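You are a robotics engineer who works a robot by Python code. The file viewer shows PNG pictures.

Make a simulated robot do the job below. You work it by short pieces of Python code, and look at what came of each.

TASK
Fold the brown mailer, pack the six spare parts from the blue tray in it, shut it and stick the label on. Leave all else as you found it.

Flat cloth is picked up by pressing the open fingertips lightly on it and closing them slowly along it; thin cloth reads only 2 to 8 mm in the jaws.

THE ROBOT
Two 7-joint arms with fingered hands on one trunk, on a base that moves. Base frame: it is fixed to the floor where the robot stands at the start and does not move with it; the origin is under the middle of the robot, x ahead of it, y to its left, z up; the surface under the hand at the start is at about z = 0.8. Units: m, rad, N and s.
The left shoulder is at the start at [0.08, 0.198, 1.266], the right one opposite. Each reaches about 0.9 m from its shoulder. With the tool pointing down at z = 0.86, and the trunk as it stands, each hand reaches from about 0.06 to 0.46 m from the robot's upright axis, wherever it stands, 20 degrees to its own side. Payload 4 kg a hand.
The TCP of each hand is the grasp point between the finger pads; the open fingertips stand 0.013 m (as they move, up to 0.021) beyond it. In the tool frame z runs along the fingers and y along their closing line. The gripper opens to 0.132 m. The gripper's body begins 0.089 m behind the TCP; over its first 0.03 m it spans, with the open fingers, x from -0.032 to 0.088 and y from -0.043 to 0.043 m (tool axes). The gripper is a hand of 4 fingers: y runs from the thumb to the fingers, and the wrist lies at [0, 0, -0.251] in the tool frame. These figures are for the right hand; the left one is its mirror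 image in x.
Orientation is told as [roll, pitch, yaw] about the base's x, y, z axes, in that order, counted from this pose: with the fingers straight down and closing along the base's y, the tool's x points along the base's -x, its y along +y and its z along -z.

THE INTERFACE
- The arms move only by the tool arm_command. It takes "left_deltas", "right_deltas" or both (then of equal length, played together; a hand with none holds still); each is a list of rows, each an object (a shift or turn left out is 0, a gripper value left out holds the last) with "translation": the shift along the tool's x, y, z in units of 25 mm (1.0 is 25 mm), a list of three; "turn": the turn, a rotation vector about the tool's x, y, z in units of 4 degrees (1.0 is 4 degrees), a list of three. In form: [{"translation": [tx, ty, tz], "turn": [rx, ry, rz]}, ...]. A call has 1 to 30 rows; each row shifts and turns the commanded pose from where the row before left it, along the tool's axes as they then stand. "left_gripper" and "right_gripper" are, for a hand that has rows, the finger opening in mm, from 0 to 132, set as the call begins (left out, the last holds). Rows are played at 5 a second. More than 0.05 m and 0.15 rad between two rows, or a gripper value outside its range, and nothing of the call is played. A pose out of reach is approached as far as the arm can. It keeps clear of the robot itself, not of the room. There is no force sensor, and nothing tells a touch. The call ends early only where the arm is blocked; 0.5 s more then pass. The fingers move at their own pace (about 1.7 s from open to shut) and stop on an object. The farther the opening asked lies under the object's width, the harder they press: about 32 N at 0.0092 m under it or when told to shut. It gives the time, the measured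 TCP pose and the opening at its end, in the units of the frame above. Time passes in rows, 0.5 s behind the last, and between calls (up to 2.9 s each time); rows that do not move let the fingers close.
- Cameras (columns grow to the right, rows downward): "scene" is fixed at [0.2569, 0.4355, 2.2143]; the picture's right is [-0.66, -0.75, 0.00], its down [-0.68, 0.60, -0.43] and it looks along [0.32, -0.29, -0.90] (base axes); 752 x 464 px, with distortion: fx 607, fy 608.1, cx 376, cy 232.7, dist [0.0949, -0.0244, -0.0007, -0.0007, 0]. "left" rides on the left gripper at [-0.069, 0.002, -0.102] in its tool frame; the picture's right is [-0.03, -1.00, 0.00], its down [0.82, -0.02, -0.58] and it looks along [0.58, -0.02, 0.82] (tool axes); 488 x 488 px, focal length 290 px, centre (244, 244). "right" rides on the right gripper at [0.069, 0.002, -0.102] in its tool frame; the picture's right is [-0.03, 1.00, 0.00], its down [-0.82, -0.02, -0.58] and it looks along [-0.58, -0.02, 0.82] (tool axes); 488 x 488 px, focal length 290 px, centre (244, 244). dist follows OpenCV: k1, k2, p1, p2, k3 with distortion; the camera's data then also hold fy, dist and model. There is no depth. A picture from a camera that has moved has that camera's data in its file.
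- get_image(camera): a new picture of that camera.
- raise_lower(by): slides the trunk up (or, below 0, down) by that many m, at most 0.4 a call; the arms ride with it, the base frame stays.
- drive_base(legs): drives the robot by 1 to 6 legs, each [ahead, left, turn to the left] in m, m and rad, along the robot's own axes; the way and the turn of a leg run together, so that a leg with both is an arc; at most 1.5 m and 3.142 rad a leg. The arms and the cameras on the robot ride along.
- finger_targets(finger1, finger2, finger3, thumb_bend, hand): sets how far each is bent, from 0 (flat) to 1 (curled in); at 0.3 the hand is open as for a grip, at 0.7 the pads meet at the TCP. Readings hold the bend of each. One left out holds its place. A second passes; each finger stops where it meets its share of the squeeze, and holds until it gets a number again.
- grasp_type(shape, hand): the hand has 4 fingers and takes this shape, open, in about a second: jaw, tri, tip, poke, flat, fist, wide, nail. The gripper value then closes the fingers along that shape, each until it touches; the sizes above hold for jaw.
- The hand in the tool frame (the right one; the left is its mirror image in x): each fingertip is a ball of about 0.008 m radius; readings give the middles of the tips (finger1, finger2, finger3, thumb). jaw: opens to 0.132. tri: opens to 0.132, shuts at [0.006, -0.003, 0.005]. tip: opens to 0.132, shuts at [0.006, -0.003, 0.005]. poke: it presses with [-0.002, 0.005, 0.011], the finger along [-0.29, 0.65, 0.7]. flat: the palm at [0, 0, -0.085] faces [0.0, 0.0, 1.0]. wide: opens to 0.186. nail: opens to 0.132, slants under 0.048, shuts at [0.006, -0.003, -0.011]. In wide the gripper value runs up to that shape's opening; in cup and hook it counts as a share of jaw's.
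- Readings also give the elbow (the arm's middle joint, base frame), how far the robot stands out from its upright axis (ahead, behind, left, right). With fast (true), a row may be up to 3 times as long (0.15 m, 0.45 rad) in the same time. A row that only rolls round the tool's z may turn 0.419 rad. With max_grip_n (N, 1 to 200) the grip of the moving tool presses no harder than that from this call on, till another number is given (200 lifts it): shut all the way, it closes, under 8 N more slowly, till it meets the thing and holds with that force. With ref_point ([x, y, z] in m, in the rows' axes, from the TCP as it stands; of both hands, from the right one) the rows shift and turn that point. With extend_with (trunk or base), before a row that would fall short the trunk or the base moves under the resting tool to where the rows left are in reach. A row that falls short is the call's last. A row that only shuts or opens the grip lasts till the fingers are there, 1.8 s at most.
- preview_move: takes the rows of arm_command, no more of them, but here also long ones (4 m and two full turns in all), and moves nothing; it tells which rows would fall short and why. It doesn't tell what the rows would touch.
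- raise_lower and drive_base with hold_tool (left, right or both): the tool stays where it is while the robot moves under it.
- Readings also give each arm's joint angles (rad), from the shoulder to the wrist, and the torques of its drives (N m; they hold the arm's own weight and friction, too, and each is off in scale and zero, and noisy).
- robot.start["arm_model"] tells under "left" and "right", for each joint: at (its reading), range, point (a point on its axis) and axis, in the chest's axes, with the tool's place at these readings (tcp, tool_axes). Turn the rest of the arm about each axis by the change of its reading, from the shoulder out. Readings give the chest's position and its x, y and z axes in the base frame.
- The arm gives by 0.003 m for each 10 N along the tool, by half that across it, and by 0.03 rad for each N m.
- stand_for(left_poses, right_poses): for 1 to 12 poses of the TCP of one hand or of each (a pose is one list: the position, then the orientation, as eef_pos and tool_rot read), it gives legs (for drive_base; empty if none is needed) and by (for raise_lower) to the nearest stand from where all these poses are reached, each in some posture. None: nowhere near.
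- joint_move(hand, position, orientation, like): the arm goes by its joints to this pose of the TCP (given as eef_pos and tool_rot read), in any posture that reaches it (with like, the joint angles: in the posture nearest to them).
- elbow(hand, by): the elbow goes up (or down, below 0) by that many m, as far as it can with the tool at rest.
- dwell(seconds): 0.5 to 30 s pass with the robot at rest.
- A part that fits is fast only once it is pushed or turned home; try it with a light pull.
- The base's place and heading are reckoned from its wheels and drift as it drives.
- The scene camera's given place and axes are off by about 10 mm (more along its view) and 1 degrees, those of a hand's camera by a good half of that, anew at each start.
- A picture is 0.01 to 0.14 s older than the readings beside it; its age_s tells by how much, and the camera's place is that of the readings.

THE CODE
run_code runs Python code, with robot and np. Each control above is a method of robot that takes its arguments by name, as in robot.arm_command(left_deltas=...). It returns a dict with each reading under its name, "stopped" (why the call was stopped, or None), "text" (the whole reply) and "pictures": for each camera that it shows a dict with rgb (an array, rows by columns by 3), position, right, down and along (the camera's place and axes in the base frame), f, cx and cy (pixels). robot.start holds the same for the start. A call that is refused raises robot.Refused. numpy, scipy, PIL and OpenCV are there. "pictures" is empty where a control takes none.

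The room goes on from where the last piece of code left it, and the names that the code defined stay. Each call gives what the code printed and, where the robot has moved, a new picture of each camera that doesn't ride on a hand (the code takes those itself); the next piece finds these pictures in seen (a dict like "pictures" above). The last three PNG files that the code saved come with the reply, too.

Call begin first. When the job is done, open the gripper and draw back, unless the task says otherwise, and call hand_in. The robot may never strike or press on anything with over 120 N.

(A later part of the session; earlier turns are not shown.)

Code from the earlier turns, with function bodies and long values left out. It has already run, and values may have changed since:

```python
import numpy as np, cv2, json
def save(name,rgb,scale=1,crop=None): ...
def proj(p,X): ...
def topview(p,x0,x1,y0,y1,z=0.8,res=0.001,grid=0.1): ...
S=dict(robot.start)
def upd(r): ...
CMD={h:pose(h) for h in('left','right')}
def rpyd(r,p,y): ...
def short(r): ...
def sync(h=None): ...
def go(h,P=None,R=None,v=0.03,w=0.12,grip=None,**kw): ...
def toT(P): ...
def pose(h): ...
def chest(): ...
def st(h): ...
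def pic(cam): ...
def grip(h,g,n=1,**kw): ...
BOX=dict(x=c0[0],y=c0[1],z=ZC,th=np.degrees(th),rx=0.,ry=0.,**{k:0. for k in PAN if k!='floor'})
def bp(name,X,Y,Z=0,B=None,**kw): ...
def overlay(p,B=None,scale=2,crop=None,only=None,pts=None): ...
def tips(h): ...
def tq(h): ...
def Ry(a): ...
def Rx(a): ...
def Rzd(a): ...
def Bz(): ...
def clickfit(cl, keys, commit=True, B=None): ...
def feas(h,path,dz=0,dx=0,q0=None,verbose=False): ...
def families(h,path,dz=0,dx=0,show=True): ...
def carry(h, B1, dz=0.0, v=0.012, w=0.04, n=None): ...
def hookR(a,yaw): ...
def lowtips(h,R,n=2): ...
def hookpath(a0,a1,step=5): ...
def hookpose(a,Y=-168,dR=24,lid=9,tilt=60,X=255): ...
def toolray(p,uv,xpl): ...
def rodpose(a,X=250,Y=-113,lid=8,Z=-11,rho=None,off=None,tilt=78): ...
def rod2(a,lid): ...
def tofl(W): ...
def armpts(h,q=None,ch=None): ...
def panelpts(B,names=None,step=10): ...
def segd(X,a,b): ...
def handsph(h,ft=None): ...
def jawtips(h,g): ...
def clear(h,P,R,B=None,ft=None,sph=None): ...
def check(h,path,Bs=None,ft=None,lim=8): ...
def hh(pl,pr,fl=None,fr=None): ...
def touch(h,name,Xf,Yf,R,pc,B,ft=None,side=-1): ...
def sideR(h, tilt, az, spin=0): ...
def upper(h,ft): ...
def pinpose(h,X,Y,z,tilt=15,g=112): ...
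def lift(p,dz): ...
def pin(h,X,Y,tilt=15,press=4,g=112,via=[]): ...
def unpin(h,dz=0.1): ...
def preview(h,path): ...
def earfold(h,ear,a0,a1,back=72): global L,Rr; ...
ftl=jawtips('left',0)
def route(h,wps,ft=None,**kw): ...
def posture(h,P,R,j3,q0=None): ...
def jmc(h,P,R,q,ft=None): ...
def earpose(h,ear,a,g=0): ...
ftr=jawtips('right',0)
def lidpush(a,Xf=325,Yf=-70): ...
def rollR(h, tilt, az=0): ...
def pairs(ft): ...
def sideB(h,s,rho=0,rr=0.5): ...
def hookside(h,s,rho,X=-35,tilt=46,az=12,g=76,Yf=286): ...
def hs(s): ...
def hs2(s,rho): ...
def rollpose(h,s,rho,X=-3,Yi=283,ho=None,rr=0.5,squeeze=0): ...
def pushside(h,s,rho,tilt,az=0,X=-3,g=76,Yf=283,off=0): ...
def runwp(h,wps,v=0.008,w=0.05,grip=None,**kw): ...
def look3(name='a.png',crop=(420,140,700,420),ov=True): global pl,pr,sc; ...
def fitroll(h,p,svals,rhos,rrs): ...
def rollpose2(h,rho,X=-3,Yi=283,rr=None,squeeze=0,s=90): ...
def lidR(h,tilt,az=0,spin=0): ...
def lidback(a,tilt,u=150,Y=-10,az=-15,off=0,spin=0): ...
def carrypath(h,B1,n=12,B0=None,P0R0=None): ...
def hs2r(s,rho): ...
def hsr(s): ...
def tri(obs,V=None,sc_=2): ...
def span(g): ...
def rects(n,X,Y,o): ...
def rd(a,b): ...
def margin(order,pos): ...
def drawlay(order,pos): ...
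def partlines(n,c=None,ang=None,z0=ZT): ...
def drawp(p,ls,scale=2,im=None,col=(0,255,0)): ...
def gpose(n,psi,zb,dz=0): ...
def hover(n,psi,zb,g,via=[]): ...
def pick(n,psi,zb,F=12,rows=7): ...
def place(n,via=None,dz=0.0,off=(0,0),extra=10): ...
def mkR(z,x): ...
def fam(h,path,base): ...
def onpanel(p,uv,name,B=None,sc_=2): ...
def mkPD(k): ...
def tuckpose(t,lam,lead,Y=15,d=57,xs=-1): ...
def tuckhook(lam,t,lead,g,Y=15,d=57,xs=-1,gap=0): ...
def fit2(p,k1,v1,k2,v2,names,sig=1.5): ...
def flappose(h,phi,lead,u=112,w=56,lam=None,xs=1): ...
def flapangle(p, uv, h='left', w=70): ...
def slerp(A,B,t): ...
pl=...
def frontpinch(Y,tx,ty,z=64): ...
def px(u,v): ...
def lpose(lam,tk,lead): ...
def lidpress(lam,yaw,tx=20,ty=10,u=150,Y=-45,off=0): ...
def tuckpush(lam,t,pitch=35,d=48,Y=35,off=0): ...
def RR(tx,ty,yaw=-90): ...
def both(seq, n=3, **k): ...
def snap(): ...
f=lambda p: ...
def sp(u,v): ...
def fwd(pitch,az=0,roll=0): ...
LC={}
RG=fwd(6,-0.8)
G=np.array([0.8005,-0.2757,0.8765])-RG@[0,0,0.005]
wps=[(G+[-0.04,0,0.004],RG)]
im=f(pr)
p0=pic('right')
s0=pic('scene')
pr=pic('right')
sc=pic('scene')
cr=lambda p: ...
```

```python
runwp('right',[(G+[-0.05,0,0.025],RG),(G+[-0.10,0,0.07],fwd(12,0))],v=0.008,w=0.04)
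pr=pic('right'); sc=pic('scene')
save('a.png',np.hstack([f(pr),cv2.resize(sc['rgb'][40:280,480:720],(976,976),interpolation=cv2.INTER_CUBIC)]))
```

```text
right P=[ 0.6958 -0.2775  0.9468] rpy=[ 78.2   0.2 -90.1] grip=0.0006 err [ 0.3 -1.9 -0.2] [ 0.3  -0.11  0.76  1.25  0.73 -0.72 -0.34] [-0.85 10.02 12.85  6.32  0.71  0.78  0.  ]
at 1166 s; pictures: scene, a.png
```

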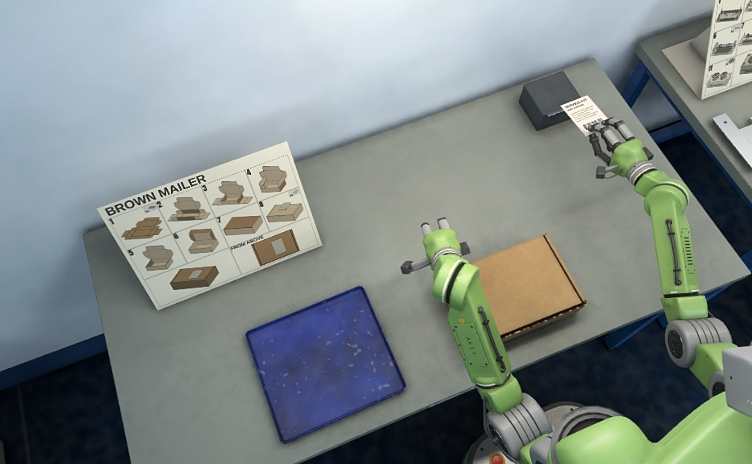

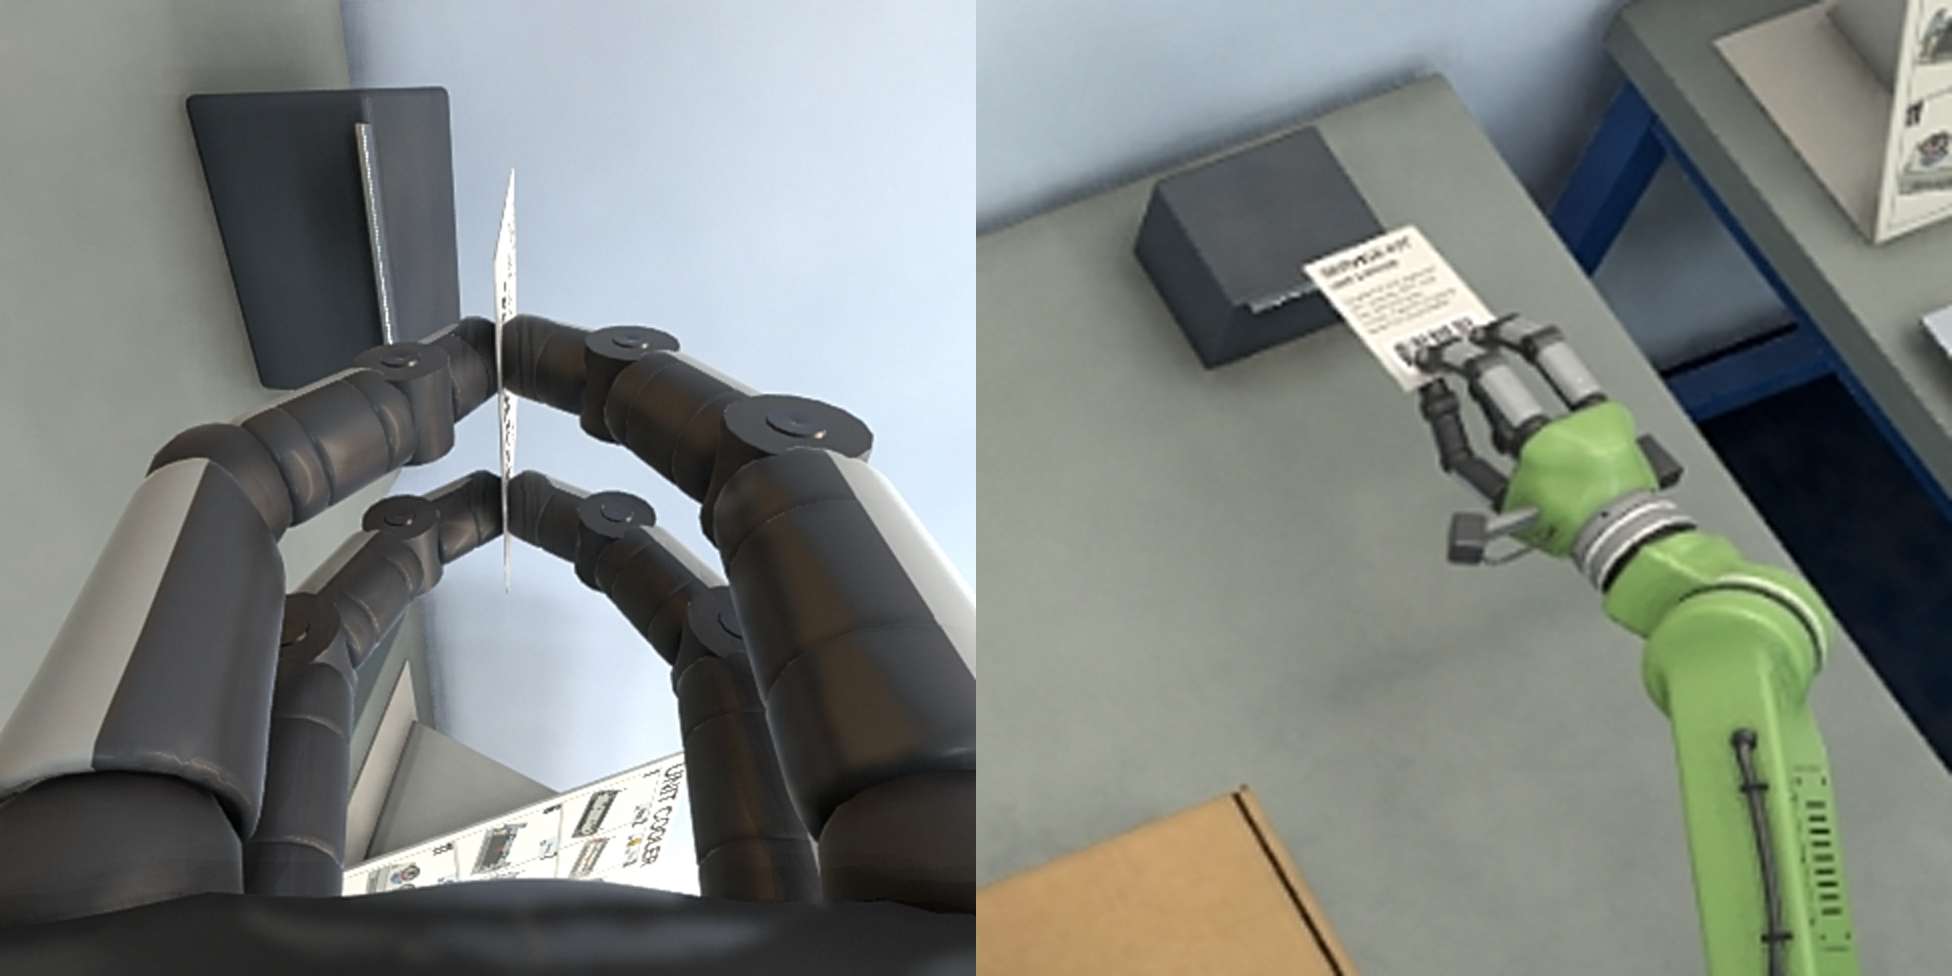

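```python
BOX.update(lid=92.5)
LAB=dict(near=-0.007,far=0.107,up=3.0,x=0.0005)
def labpts(P,R):
    a=np.radians(LAB['up']); o=[]
    for z,x in ((LAB['near'],0.038),(LAB['near'],-0.038),(LAB['far'],-0.038),(LAB['far'],0.038)):
        o.append(P+R@[x+LAB['x'],(z-0.005)*np.sin(a),0.005+(z-0.005)*np.cos(a)])
    return np.array(o)
def lidtop(X,Y): return bp('lid',170+(92-X),Y,-3)
def placepose(pitch,gap=0.0,X=1.0,Y=-18.6):
    R=fwd(pitch,BOX['th']); L=labpts(np.zeros(3),R); far=L[2:].mean(0)
    return lidtop(X+57,Y)+[0,0,gap]-far,R
print(fwd(10)[:,1])
for pit in (14,17,20,23):
    P,R=placepose(pit); print(pit,P.round(4),{k:v for k,v in clear('right',P,R,BOX,jawtips('right',4)).items() if v[0]<20})
PP=placepose(19)
for base in [(-0.09,0.087,1.35),(-0.12,0.10,1.35),(-0.14,0.10,1.33),(-0.12,0.14,1.35)]:
    print(base); fam('right',[(PP[0]+[0.05,0,0.05],PP[1]),PP,(PP[0]-PP[1][:,2]*0.04,PP[1])],base)
    for tx,ty,yaw in [(0,25,90),(-25,12,180),(-20,20,135)]:
        R=Bz()@Ry(-ty)@Rx(tx)@rpyd(0,0,yaw); q=min(ftl,key=lambda q:(R@q)[2]); Pl=lidtop(45,-18.6)+[0,0,0.012]-R@q
        print('   left',tx,ty,yaw,hh((Pl,R),PP,ftl,ftr)); fam('left',[(Pl,R)],base)
```

```text
[0.1736 0.     0.9848]
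14 [0.3854 0.0687 0.9033] {'front': (-7, 'prox2'), 'lid': (-10, 'mid2'), 'tuck': (-8, 'mid3')}
17 [0.3866 0.0687 0.9088] {'front': (-2, 'mid2'), 'lid': (-4, 'mid2'), 'tuck': (-1, 'mid3')}
20 [0.3881 0.0686 0.9142] {'front': (5, 'mid2'), 'lid': (4, 'mid2'), 'tuck': (7, 'mid3')}
23 [0.3899 0.0686 0.9195] {'front': (13, 'mid2'), 'lid': (11, 'mid2'), 'tuck': (14, 'mid2')}
(-0.09, 0.087, 1.35)
     0.0 [-0.71 -0.68  0.95  1.34 -0.81 -0.94  1.41] [-0.98 -0.81  0.85  1.45 -0.91 -1.16  1.77] j2min -0.81
     0.0002 [-0.71 -0.55  0.7   1.53  1.88  0.98 -2.31] [-0.98 -0.68  0.61  1.62  1.62  1.19 -2.08] j2min -0.68
   left 0 25 90 (25, 'prox1', 'tip0')
     0.0 [-0.46 -0.01  0.71  1.17  0.36 -1.77 -2.16] [-0.46 -0.01  0.71  1.17  0.36 -1.77 -2.16] j2min -0.01
     0.0001 [-0.46  0.06  0.55  1.3   2.38  1.82 -0.14] [-0.46  0.06  0.55  1.3   2.38  1.82 -0.14] j2min 0.06
   left -25 12 180 (29, 'cam', 'mid0')
     0.0 [-0.24  0.06  0.87  0.82  0.92 -1.74 -0.84] [-0.24  0.06  0.87  0.82  0.92 -1.74 -0.84] j2min 0.06
     0.0218 [-0.25  0.47 -0.09  1.61  2.81  2.06  1.16] [-0.25  0.47 -0.09  1.61  2.81  2.06  1.16] j2min 0.47
   left -20 20 135 (35, 'mid0', 'tip1')
     0.0 [-0.3  -0.01  0.78  1.06  0.75 -1.68 -1.61] [-0.3  -0.01  0.78  1.06  0.75 -1.68 -1.61] j2min -0.01
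     0.0 [-0.3   0.27  0.16  1.52  2.8   1.84  0.47] [-0.3   0.27  0.16  1.52  2.8   1.84  0.47] j2min 0.27
(-0.12, 0.1, 1.35)
     0.0 [-0.61 -0.58  0.88  1.35 -0.75 -0.85  1.28] [-0.84 -0.74  0.77  1.49 -0.91 -1.02  1.63] j2min -0.74
     0.0 [-0.61 -0.49  0.69  1.49  1.98  0.89 -2.37] [-0.84 -0.65  0.59  1.61  1.72  1.04 -2.12] j2min -0.65
   left 0 25 90 (25, 'prox1', 'tip0')
     0.0 [-0.46  0.12  0.65  1.06  0.34 -1.72 -2.18] [-0.46  0.12  0.65  1.06  0.34 -1.72 -2.18] j2min 0.12
     0.0001 [-0.46  0.19  0.49  1.18  2.41  1.77 -0.11] [-0.46  0.19  0.49  1.18  2.41  1.77 -0.11] j2min 0.19
   left -25 12 180 (29, 'cam', 'mid0')
     0.0 [-0.25  0.23  0.77  0.7   0.89 -1.68 -0.87] [-0.25  0.23  0.77  0.7   0.89 -1.68 -0.87] j2min 0.23
     0.0329 [-0.26  0.65 -0.29  1.59  2.81  2.02  1.19] [-0.26  0.65 -0.29  1.59  2.81  2.02  1.19] j2min 0.65
   left -20 20 135 (35, 'mid0', 'tip1')
     0.0 [-0.31  0.14  0.71  0.95  0.73 -1.63 -1.63] [-0.31  0.14  0.71  0.95  0.73 -1.63 -1.63] j2min 0.14
     0.0026 [-0.31  0.64 -0.4   1.67  2.81  1.8   0.49] [-0.31  0.64 -0.4   1.67  2.81  1.8   0.49] j2min 0.64
(-0.14, 0.1, 1.33)
     0.0 [-0.58 -0.57  0.95  1.3  -0.68 -0.85  1.2 ] [-0.78 -0.75  0.85  1.46 -0.86 -0.98  1.52] j2min -0.75
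     0.0 [-0.58 -0.45  0.73  1.47  2.05  0.9  -2.47] [-0.78 -0.63  0.64  1.62  1.8   1.01 -2.22] j2min -0.63
   left 0 25 90 (25, 'prox1', 'tip0')
     0.0 [-0.44  0.2   0.64  1.01  0.36 -1.75 -2.19] [-0.44  0.2   0.64  1.01  0.36 -1.75 -2.19] j2min 0.2
     0.0 [-0.44  0.26  0.49  1.13  2.4   1.79 -0.15] [-0.44  0.26  0.49  1.13  2.4   1.79 -0.15] j2min 0.26
   left -25 12 180 (29, 'cam', 'mid0')
     0.0 [-0.24  0.32  0.75  0.64  0.9  -1.7  -0.87] [-0.24  0.32  0.75  0.64  0.9  -1.7  -0.87] j2min 0.32
     0.031 [-0.25  0.76 -0.36  1.56  2.81  2.04  1.17] [-0.25  0.76 -0.36  1.56  2.81  2.04  1.17] j2min 0.76
   left -20 20 135 (35, 'mid0', 'tip1')
     0.0 [-0.3   0.22  0.7   0.89  0.74 -1.66 -1.63] [-0.3   0.22  0.7   0.89  0.74 -1.66 -1.63] j2min 0.22
     0.0 [-0.3   0.55 -0.06  1.44  2.81  1.82  0.47] [-0.3   0.55 -0.06  1.44  2.81  1.82  0.47] j2min 0.55
(-0.12, 0.14, 1.35)
     0.0001 [-0.5  -0.69  0.93  1.37 -0.71 -0.72  1.16] [-0.7  -0.84  0.78  1.54 -0.94 -0.86  1.55] j2min -0.84
     0.0001 [-0.5  -0.56  0.69  1.55  2.11  0.78 -2.45] [-0.7  -0.71  0.56  1.7   1.8   0.89 -2.13] j2min -0.71
   left 0 25 90 (25, 'prox1', 'tip0')
     0.0 [-0.53  0.21  0.61  0.98  0.3  -1.7  -2.11] [-0.53  0.21  0.61  0.98  0.3  -1.7  -2.11] j2min 0.21
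     0.0 [-0.53  0.27  0.45  1.11  2.39  1.75 -0.03] [-0.53  0.27  0.45  1.11  2.39  1.75 -0.03] j2min 0.27
   left -25 12 180 (29, 'cam', 'mid0')
     0.0 [-0.33  0.29  0.72  0.67  0.84 -1.62 -0.84] [-0.33  0.29  0.72  0.67  0.84 -1.62 -0.84] j2min 0.29
     0.0362 [-0.34  0.73 -0.38  1.59  2.81  1.97  1.28] [-0.34  0.73 -0.38  1.59  2.81  1.97  1.28] j2min 0.73
   left -20 20 135 (35, 'mid0', 'tip1')
     0.0 [-0.39  0.2   0.67  0.9   0.67 -1.58 -1.58] [-0.39  0.2   0.67  0.9   0.67 -1.58 -1.58] j2min 0.2
     0.0 [-0.39  0.55 -0.12  1.45  2.81  1.73  0.59] [-0.39  0.55 -0.12  1.45  2.81  1.73  0.59] j2min 0.55
at 1166 s; pictures: none, as the robot has not moved
```

```python
r=upd(robot.raise_lower(by=float(1.345-chest()[0][2]))); short(r); sync()
r=upd(robot.drive_base(legs=[[-0.095,0.045,0.0]])); short(r); sync(); print(chest()[0])
print(st('left'));print(st('right'))
RLp=Bz()@Ry(-20)@Rx(-20)@rpyd(0,0,135)
wl=[(np.array([0.47,0.27,1.02]),RLp)]
path=route('left',wl,ftl,run=False); w,Q=feas('left',path); print(w,Q[::2].round(2))
PP=placepose(21.5)
wr=[(np.array([0.56,-0.10,1.03]),fwd(20)),(np.array([0.50,0.04,0.99]),PP[1]),(PP[0]+[0.0,0,0.04],PP[1])]
path=route('right',wr,ftr,run=False); w,Q=feas('right',path); print(w,Q[::2].round(2))
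```

```text
[-0.1177  0.0929  1.342 ]
left P=[0.4725 0.2705 1.1465] rpy=[-45.    9.3  81.3] grip=0.0001
right P=[ 0.5995 -0.231   1.0812] rpy=[ 78.3   0.1 -90.2] grip=0.0006
  clearance left 9 {}
3.612824327566025e-06 [[ 0.11 -0.43  1.52  1.19  0.9  -1.92 -2.5 ]
 [ 0.11 -0.4   1.54  1.06  0.93 -1.96 -2.31]
 [ 0.12 -0.35  1.55  0.93  0.97 -1.99 -2.13]
 [ 0.14 -0.29  1.54  0.78  1.02 -2.01 -1.97]
 [ 0.16 -0.21  1.5   0.64  1.07 -2.02 -1.83]]
  clearance right 15 {}
1.5277348636273242e-05 [[ 0.24 -0.18  0.82  1.25  0.62 -0.71 -0.23]
 [ 0.12 -0.28  0.88  1.28  0.39 -0.72 -0.02]
 [-0.02 -0.35  0.91  1.3   0.18 -0.75  0.21]
 [-0.16 -0.4   0.9   1.34 -0.05 -0.75  0.45]
 [-0.31 -0.42  0.87  1.37 -0.26 -0.8   0.69]
 [-0.46 -0.4   0.83  1.37 -0.43 -0.88  0.93]
 [-0.58 -0.53  0.8   1.49 -0.55 -0.94  1.11]
 [-0.74 -0.63  0.76  1.58 -0.67 -1.04  1.33]]
at 1170 s; pictures: scene
```

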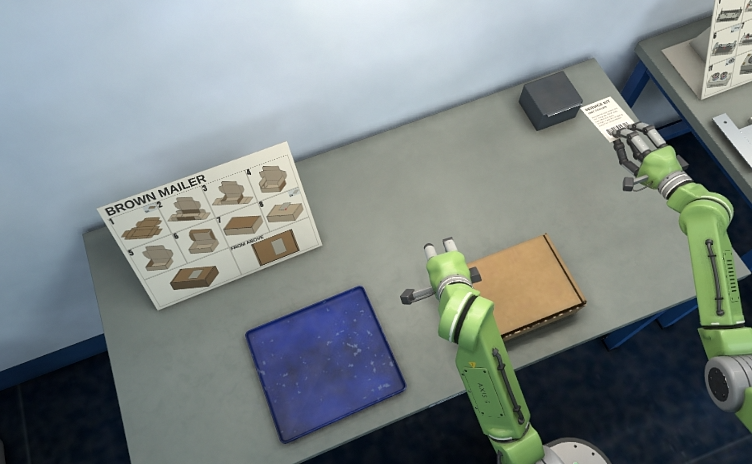

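```python
ok=route('left',[(np.array([0.47,0.24,1.02]),RLp)],ftl,v=0.02)
robot.dwell(seconds=0.5); pl0=pic('left')
ok=route('right',wr,ftr,v=0.015,w=0.05)
robot.dwell(seconds=0.5)
look3()
def drawlab(p,im):
    L=labpts(*pose('right')); uv=(proj(p,L)+0.5)*2-0.5
    cv2.polylines(im,[np.round(uv*16).astype(np.int32)],True,(0,255,0),1,cv2.LINE_AA,4)
    T_=np.array([lidtop(1+a,-18.6+b) for a,b in ((-57,38),(-57,-38),(57,-38),(57,38))]); uv=(proj(p,T_)+0.5)*2-0.5
    cv2.polylines(im,[np.round(uv*16).astype(np.int32)],True,(0,200,255),1,cv2.LINE_AA,4); return im
only=['lid','front','sL','sR','rL','rR']
save('a.png',np.hstack([drawlab(pl,overlay(pl,only=only)),drawlab(pr,overlay(pr,only=only))]))
```

```text
clearance left 9 {}
left P=[0.4725 0.2391 1.0185] rpy=[ -1.1  27.8 130.3] grip=0.0001 err [ 2.5 -0.9 -1.5] [ 0.1  -0.23  1.5   0.71  1.06 -2.02 -1.76]
  clearance right 29 {}
right P=[0.3908 0.0678 0.9543] rpy=[ 68.4  -0.3 -90.9] grip=0.0006 err [ 1.8 -0.8 -2.6] [-0.75 -0.63  0.74  1.6  -0.67 -1.06  1.33]
at 1180 s; pictures: scene, s.png, a.png
```

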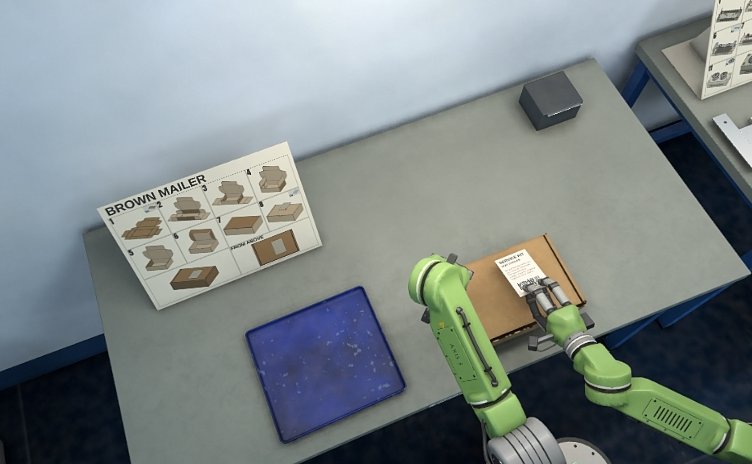

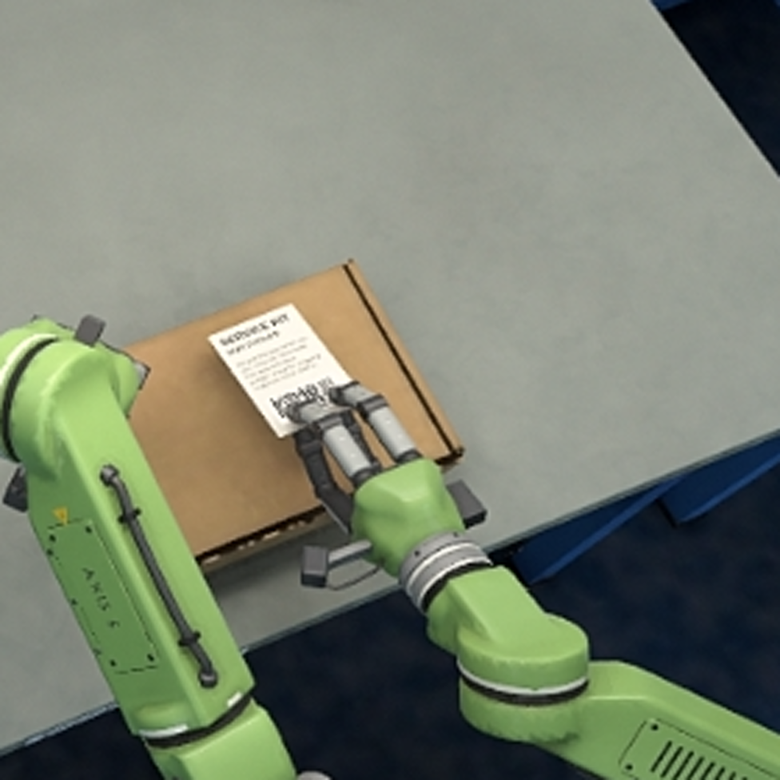

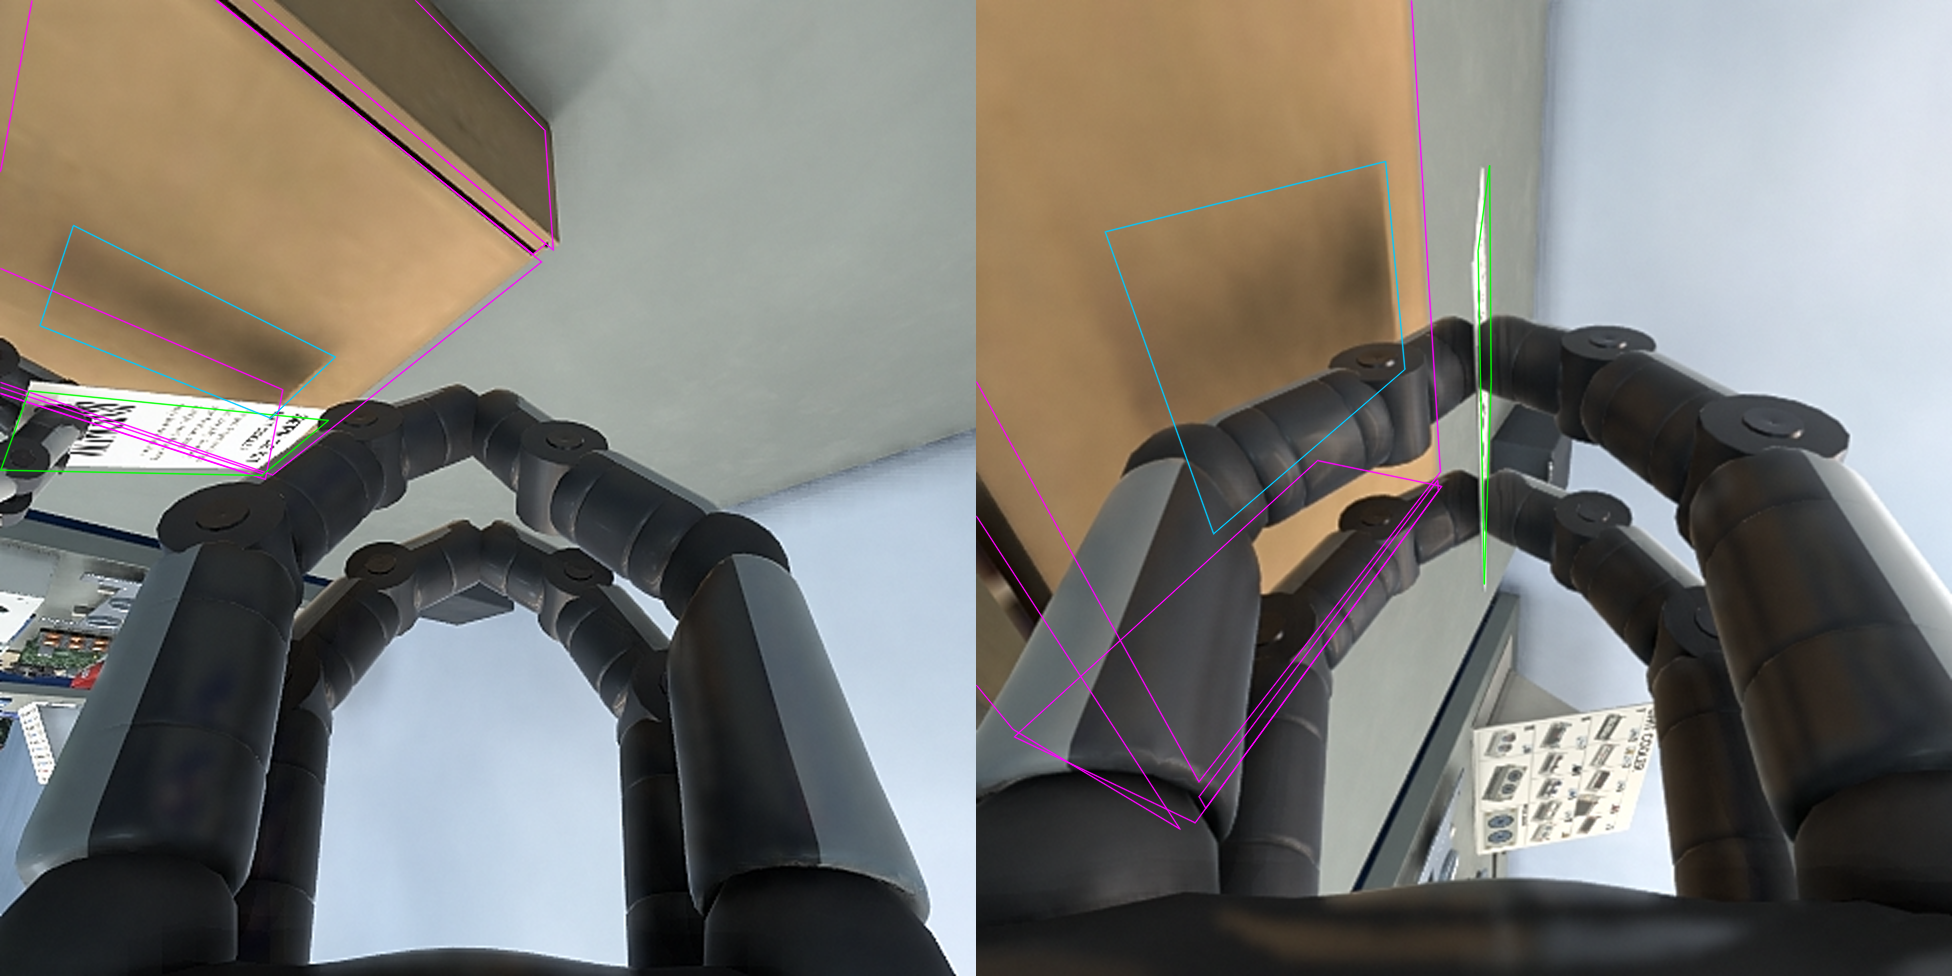

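```python
LAB['up']=1.5
PP=placepose(20.5,gap=0.005)
print({k:v for k,v in clear('right',*placepose(20.5),BOX,jawtips('right',4)).items() if v[0]<20})
go('right',*PP,v=0.005)
robot.dwell(seconds=0.5)
look3()
save('a.png',np.hstack([drawlab(pl,overlay(pl,only=only)),drawlab(pr,overlay(pr,only=only))]))
print(labpts(*pose('right')).round(4))
```

```text
{'front': (9, 'mid2'), 'lid': (7, 'mid2'), 'tuck': (10, 'mid2')}
right P=[0.3908 0.0675 0.9201] rpy=[ 69.4   0.1 -91.1] grip=0.0006 err [ 1.6 -1.1 -2.5]
[[0.3849 0.1061 0.9223]
 [0.3834 0.0301 0.9222]
 [0.4911 0.0281 0.885 ]
 [0.4926 0.1041 0.8851]]
at 1182 s; pictures: scene, s.png, a.png
```

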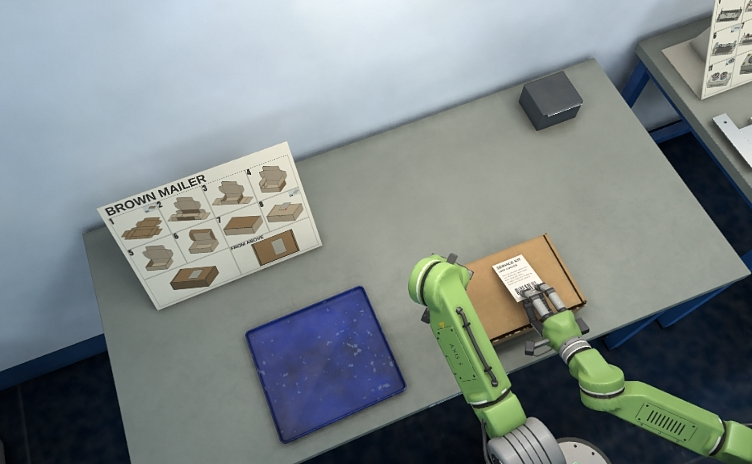

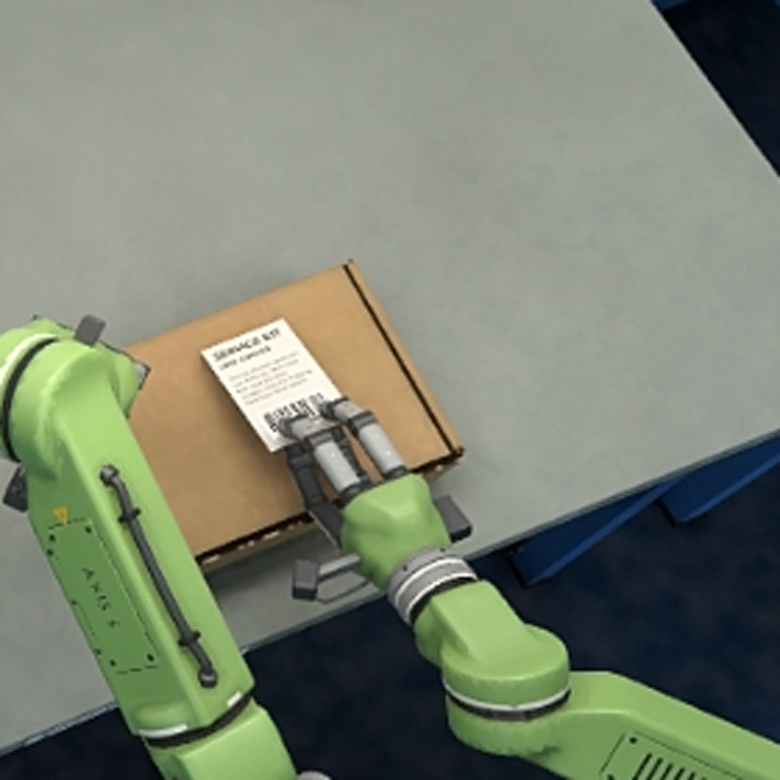

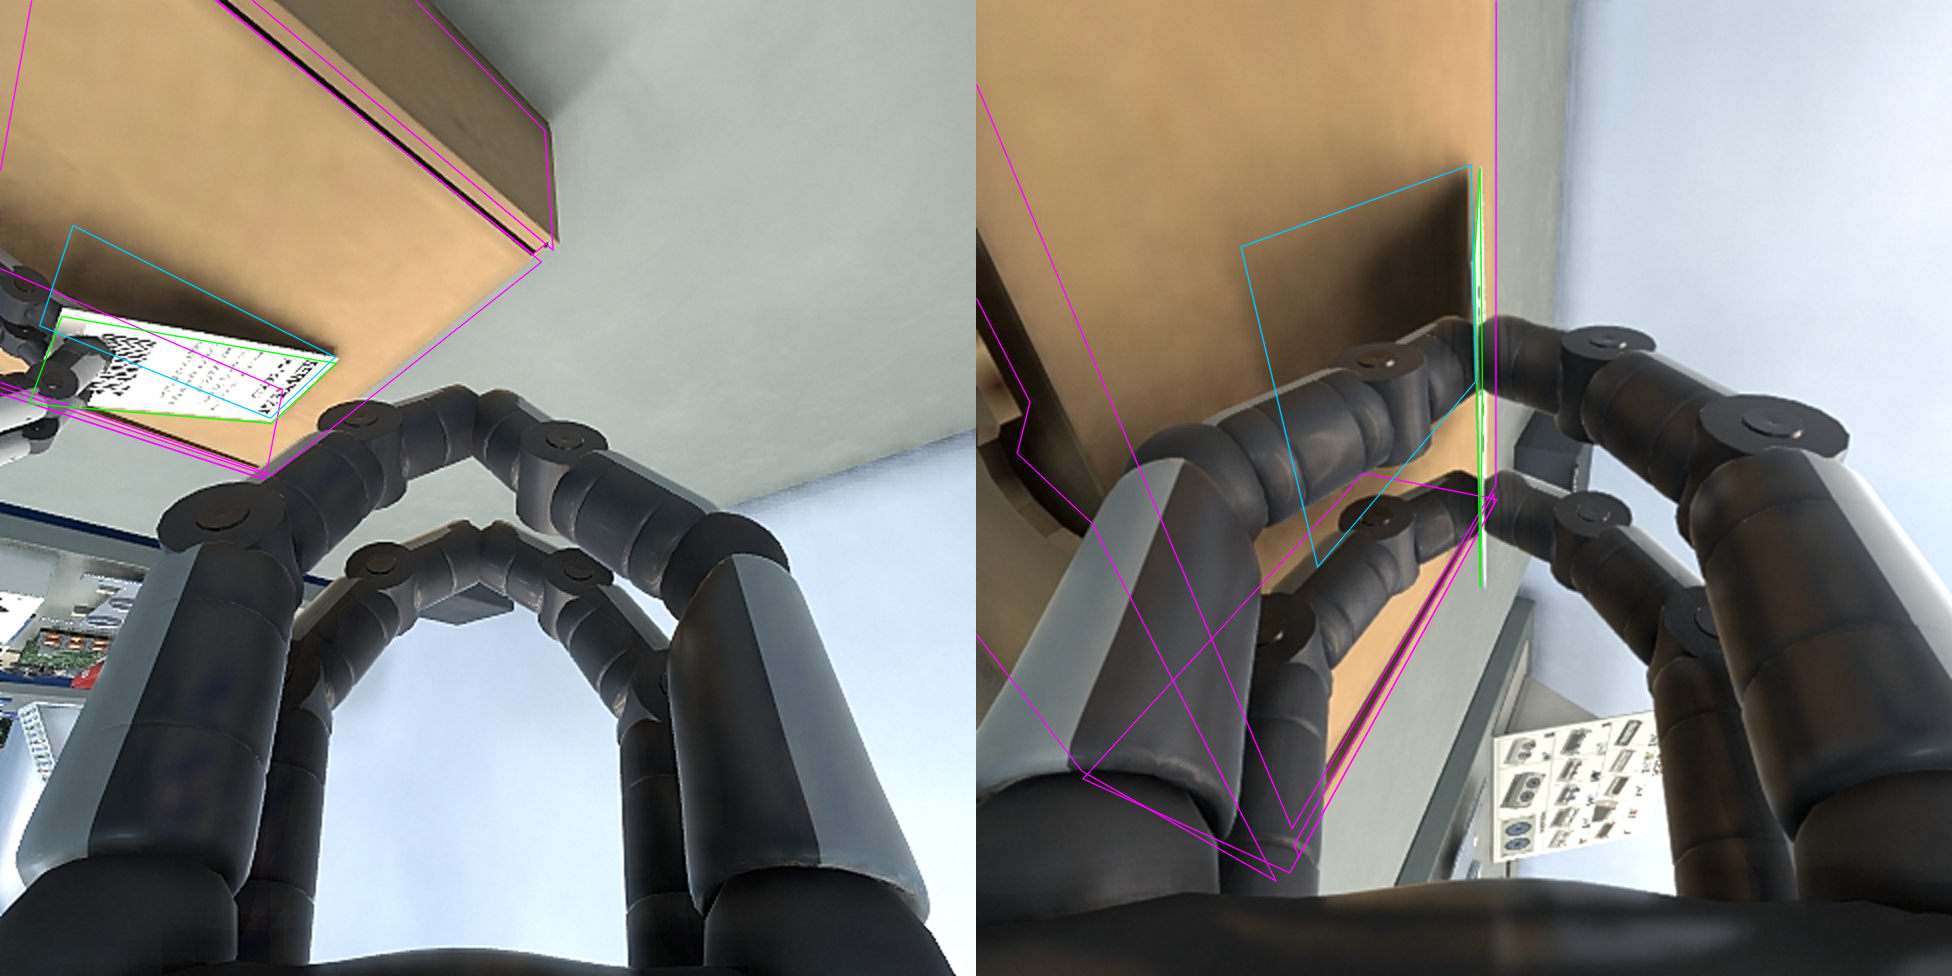

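```python
save('c.png',topview(sc,0.31,0.55,-0.08,0.25,z=0.882,res=0.00025,grid=0.02))
```

```text
at 1182 s; pictures: c.png
```

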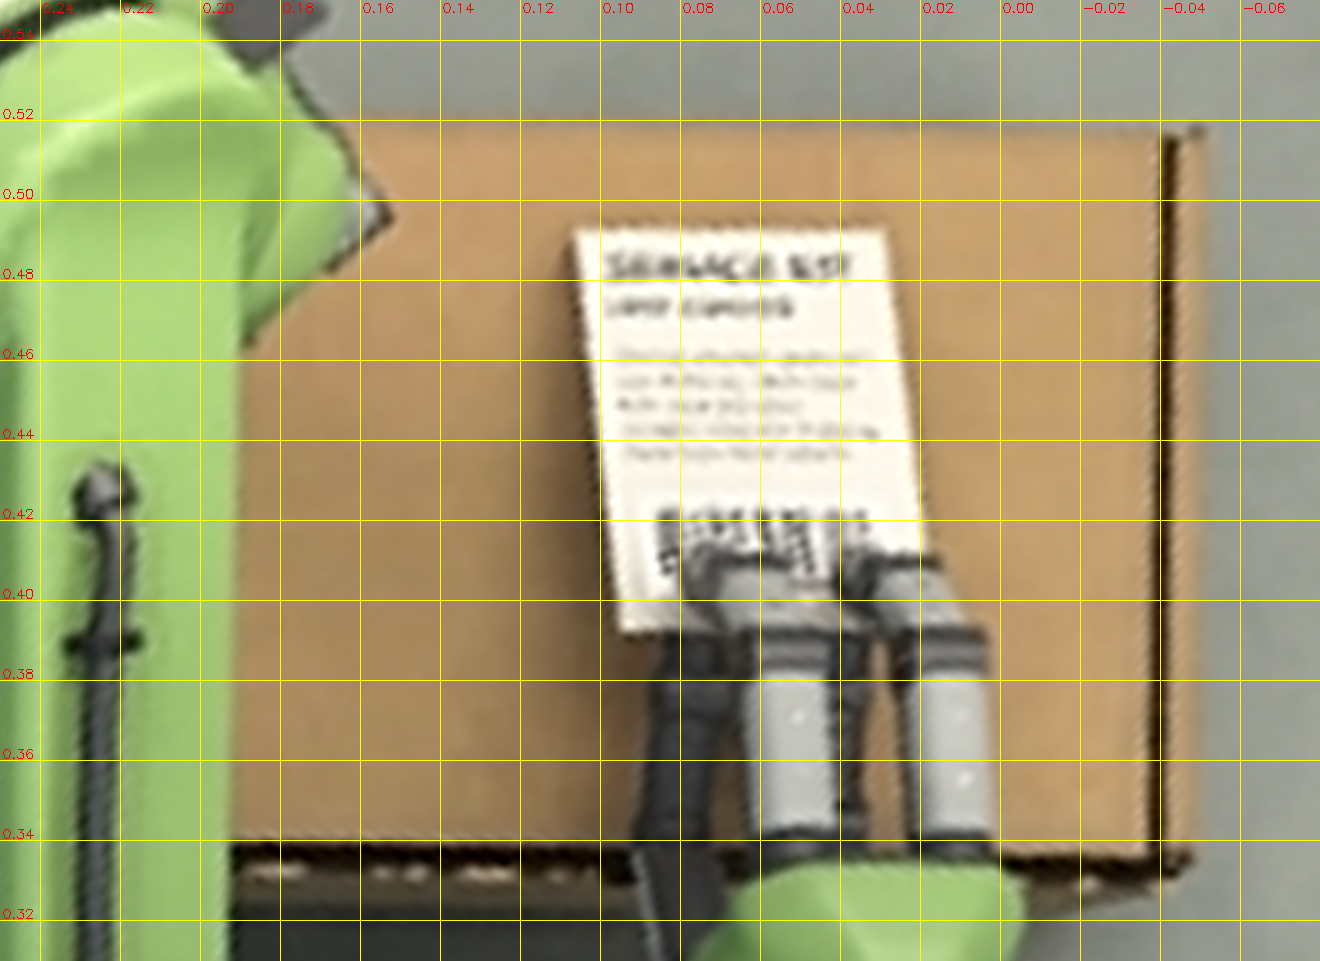

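```python
C=sc['position']
def unpar(x,y,z): 
    p=np.array([x,y,0.882]); return C+(p-C)*(z-C[2])/(0.882-C[2])
a=unpar(0.493,0.1068,0.885); b=unpar(0.3922,0.0952,0.922); print(a,b,np.degrees(np.arctan2(*(a-b)[[1,0]])))
P,R=CMD['right']
go('right',P+[-0.008,0.0028,0.0],R,v=0.003)
robot.dwell(seconds=0.5); sc=pic('scene')
save('c.png',topview(sc,0.31,0.55,-0.08,0.25,z=0.882,res=0.00025,grid=0.02))
print(labpts(*pose('right')).round(4))
```

```text
[0.4921 0.1078 0.885 ] [0.3834 0.1089 0.922 ] -0.603043844570865
right P=[0.3833 0.0696 0.9238] rpy=[ 69.4   0.  -91. ] grip=0.0006 err [ 2.  -1.8  1.2]
[[0.3773 0.1082 0.926 ]
 [0.3759 0.0322 0.926 ]
 [0.4836 0.0303 0.8886]
 [0.485  0.1063 0.8886]]
at 1183 s; pictures: scene, c.png
```

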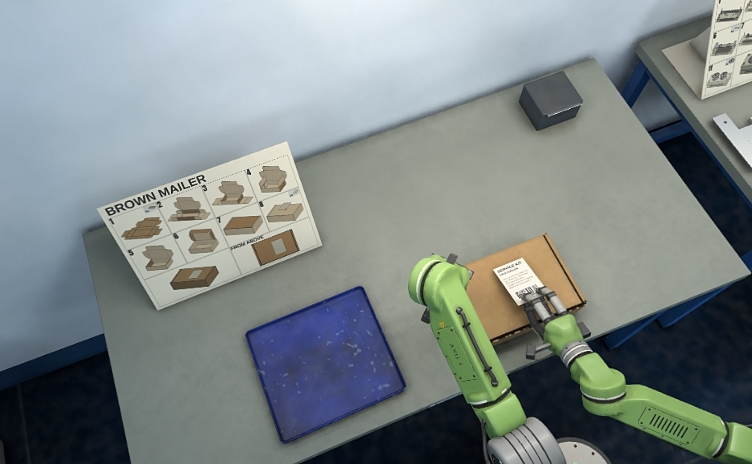

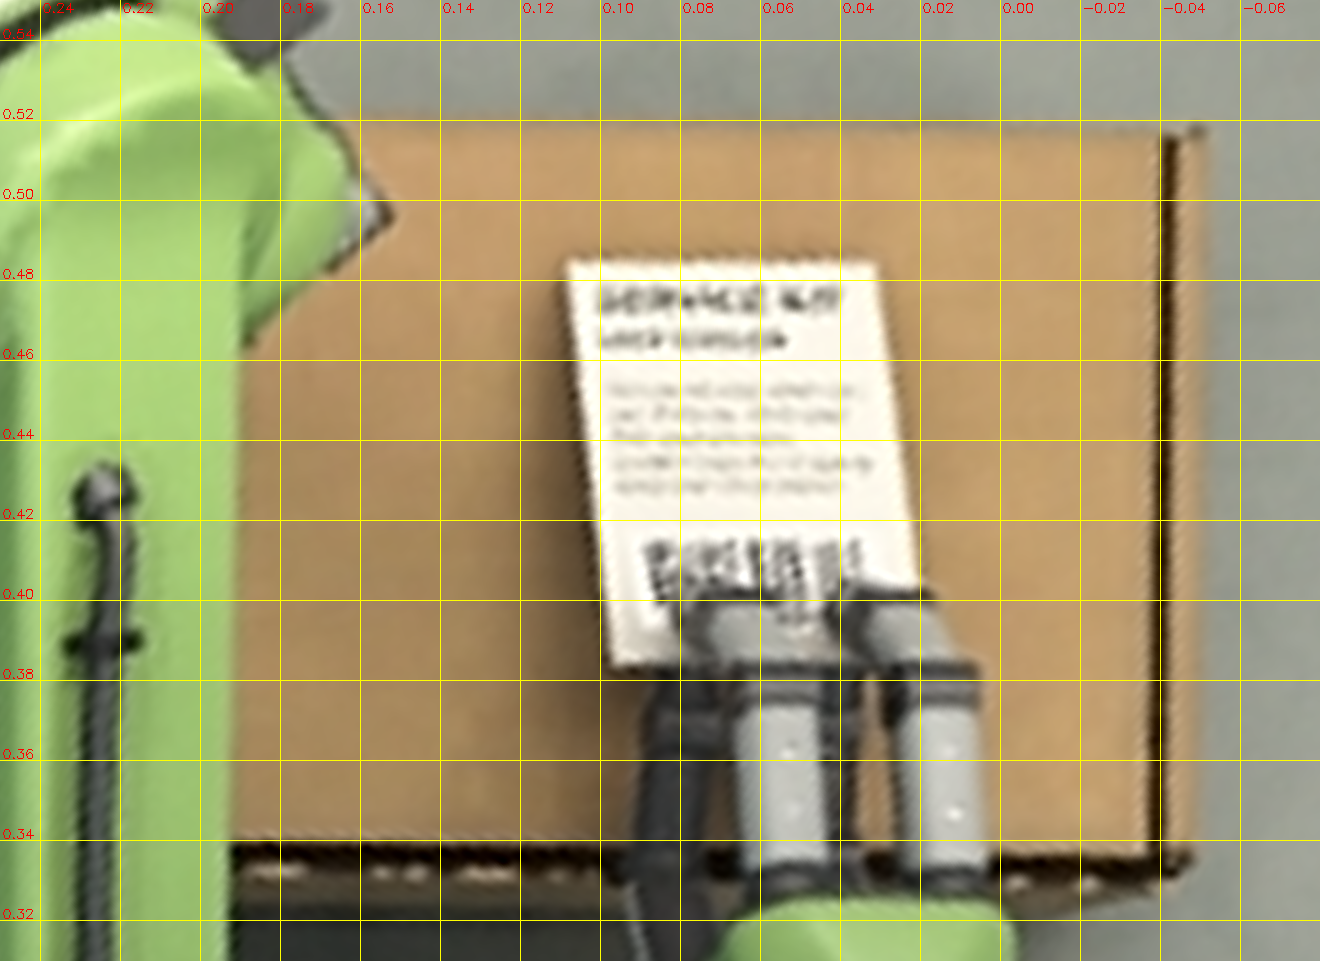

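```python
P,R=CMD['right']
go('right',P+[0,0,-0.0065],R,v=0.002)
L=labpts(*pose('right')); print(L.round(4))
def labdist(h,P,R,L,ft):
    sp,lab=handsph(h,ft); C=sp[:,:3]@R.T+P
    o=L[0]; e1=L[1]-L[0]; e2=L[3]-L[0]; l1=np.linalg.norm(e1); l2=np.linalg.norm(e2); e1/=l1; e2/=l2
    a=np.clip((C-o)@e1,0,l1); b=np.clip((C-o)@e2,0,l2); Q=o+a[:,None]*e1+b[:,None]*e2
    d=np.linalg.norm(C-Q,axis=1)-sp[:,3]; i=np.argsort(d)[:4]
    return [(round(d[j]*1000,1),lab[j],round(a[j]*1000),round((l2-b[j])*1000)) for j in i]
far=L[2:].mean(0); dirn=(L[0]-L[3])/np.linalg.norm(L[0]-L[3]); nrm=np.cross(dirn,(L[1]-L[0])/0.076); nrm*=np.sign(nrm[2])
for R in (RLp,Bz()@Ry(-22)@rpyd(0,0,90),Bz()@Ry(-15)@Rx(-20)@rpyd(0,0,150)):
    q=min(ftl,key=lambda q:(R@q)@nrm); Pl=far+dirn*0.013+nrm*0.0085-R@q
    print(Pl.round(4),labdist('left',Pl,R,L,ftl),clear('left',Pl,R,BOX,ftl)['lid'],hh((Pl,R),pose('right'),ftl,jawtips('right',10)))
```

```text
right P=[0.3817 0.0694 0.9156] rpy=[ 69.4   0.  -91. ] grip=0.0006 err [ 0.5 -2.  -0.5]
[[0.3758 0.108  0.9178]
 [0.3744 0.032  0.9178]
 [0.4821 0.0301 0.8804]
 [0.4835 0.1061 0.8804]]
[0.4881 0.063  0.9057] [(np.float64(0.5), 'tip0', 38, 13), (np.float64(2.8), 'dist0', 39, 19), (np.float64(4.6), 'tip3', 27, 2), (np.float64(5.0), 'dist0', 40, 25)] (2, 'tip0') (32, 'prox0', 'tip0')
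[0.4785 0.0501 0.9004] [(np.float64(0.5), 'tip0', 38, 13), (np.float64(0.5), 'tip1', 74, 13), (np.float64(1.2), 'dist0', 38, 20), (np.float64(1.2), 'dist1', 74, 20)] (2, 'tip0') (24, 'prox0', 'tip0')
[0.4908 0.0677 0.903 ] [(np.float64(0.5), 'tip0', 38, 13), (np.float64(1.1), 'tip3', 25, 4), (np.float64(4.0), 'dist0', 40, 18), (np.float64(4.9), 'dist3', 20, 4)] (0, 'tip3') (41, 'mid0', 'tip1')
at 1185 s; pictures: scene
```

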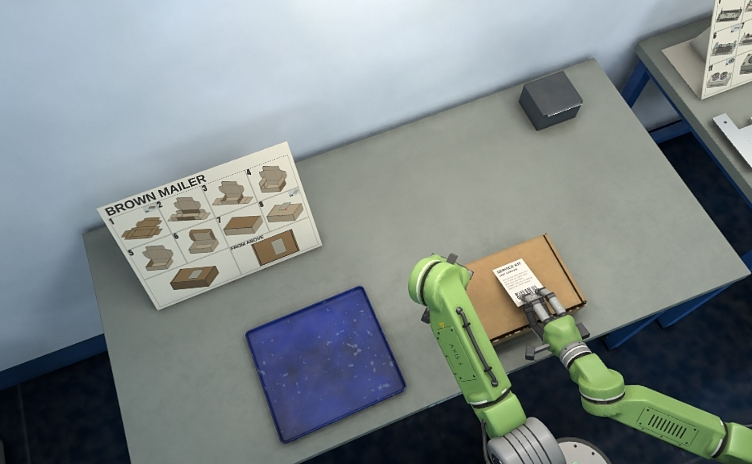

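```python
RP=Bz()@Ry(-17)@rpyd(0,0,90)
q=(ftl[0]+ftl[1])/2; print((RP@ftl.T).T@nrm)
Pl=far+dirn*0.016+nrm*0.008-RP@q
print(Pl.round(4),labdist('left',Pl,RP,L,ftl),clear('left',Pl,RP,BOX,ftl)['lid'],hh((Pl,RP),pose('right'),ftl,jawtips('right',10)))
wl=[(Pl+[0.01,0.03,0.09],RP),(Pl+[0.004,0,0.015],RP)]
print(feas('left',wl))
ok=route('left',wl,ftl,v=0.015,w=0.08)
robot.dwell(seconds=0.5)
look3()
save('a.png',np.hstack([drawlab(pl,overlay(pl,only=only)),drawlab(pr,overlay(pr,only=only))]))
print(tq('left'),tips('left').round(4))
```

```text
[-0.0088 -0.0088  0.0007  0.0007]
[0.4765 0.0682 0.9004] [(np.float64(-0.0), 'tip0', 20, 16), (np.float64(0.0), 'tip1', 56, 16), (np.float64(1.2), 'dist0', 20, 23), (np.float64(1.3), 'dist1', 56, 23)] (3, 'tip1') (22, 'prox0', 'tip0')
(np.float64(0.00014550556350555936), array([[-0.3916,  0.1034,  1.1849,  0.6346,  0.562 , -2.0212, -2.109 ],
       [-0.4521,  0.1251,  1.0048,  0.6331,  0.4378, -1.8061, -2.14  ]]))
  clearance left 17 {}
left P=[0.4811 0.0693 0.9147] rpy=[-16.9   0.   88.7] grip=0.0001 err [ 0.6  1.2 -0.7] [-0.45  0.11  1.02  0.63  0.44 -1.81 -2.14]
[-0.09 19.28 12.31  6.37 -0.01  0.09 -0.02] [[0.4766 0.0878 0.9073]
 [0.4767 0.0515 0.9094]
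 [0.4851 0.0508 0.9128]
 [0.4848 0.0874 0.9111]]
at 1190 s; pictures: scene, s.png, a.png
```

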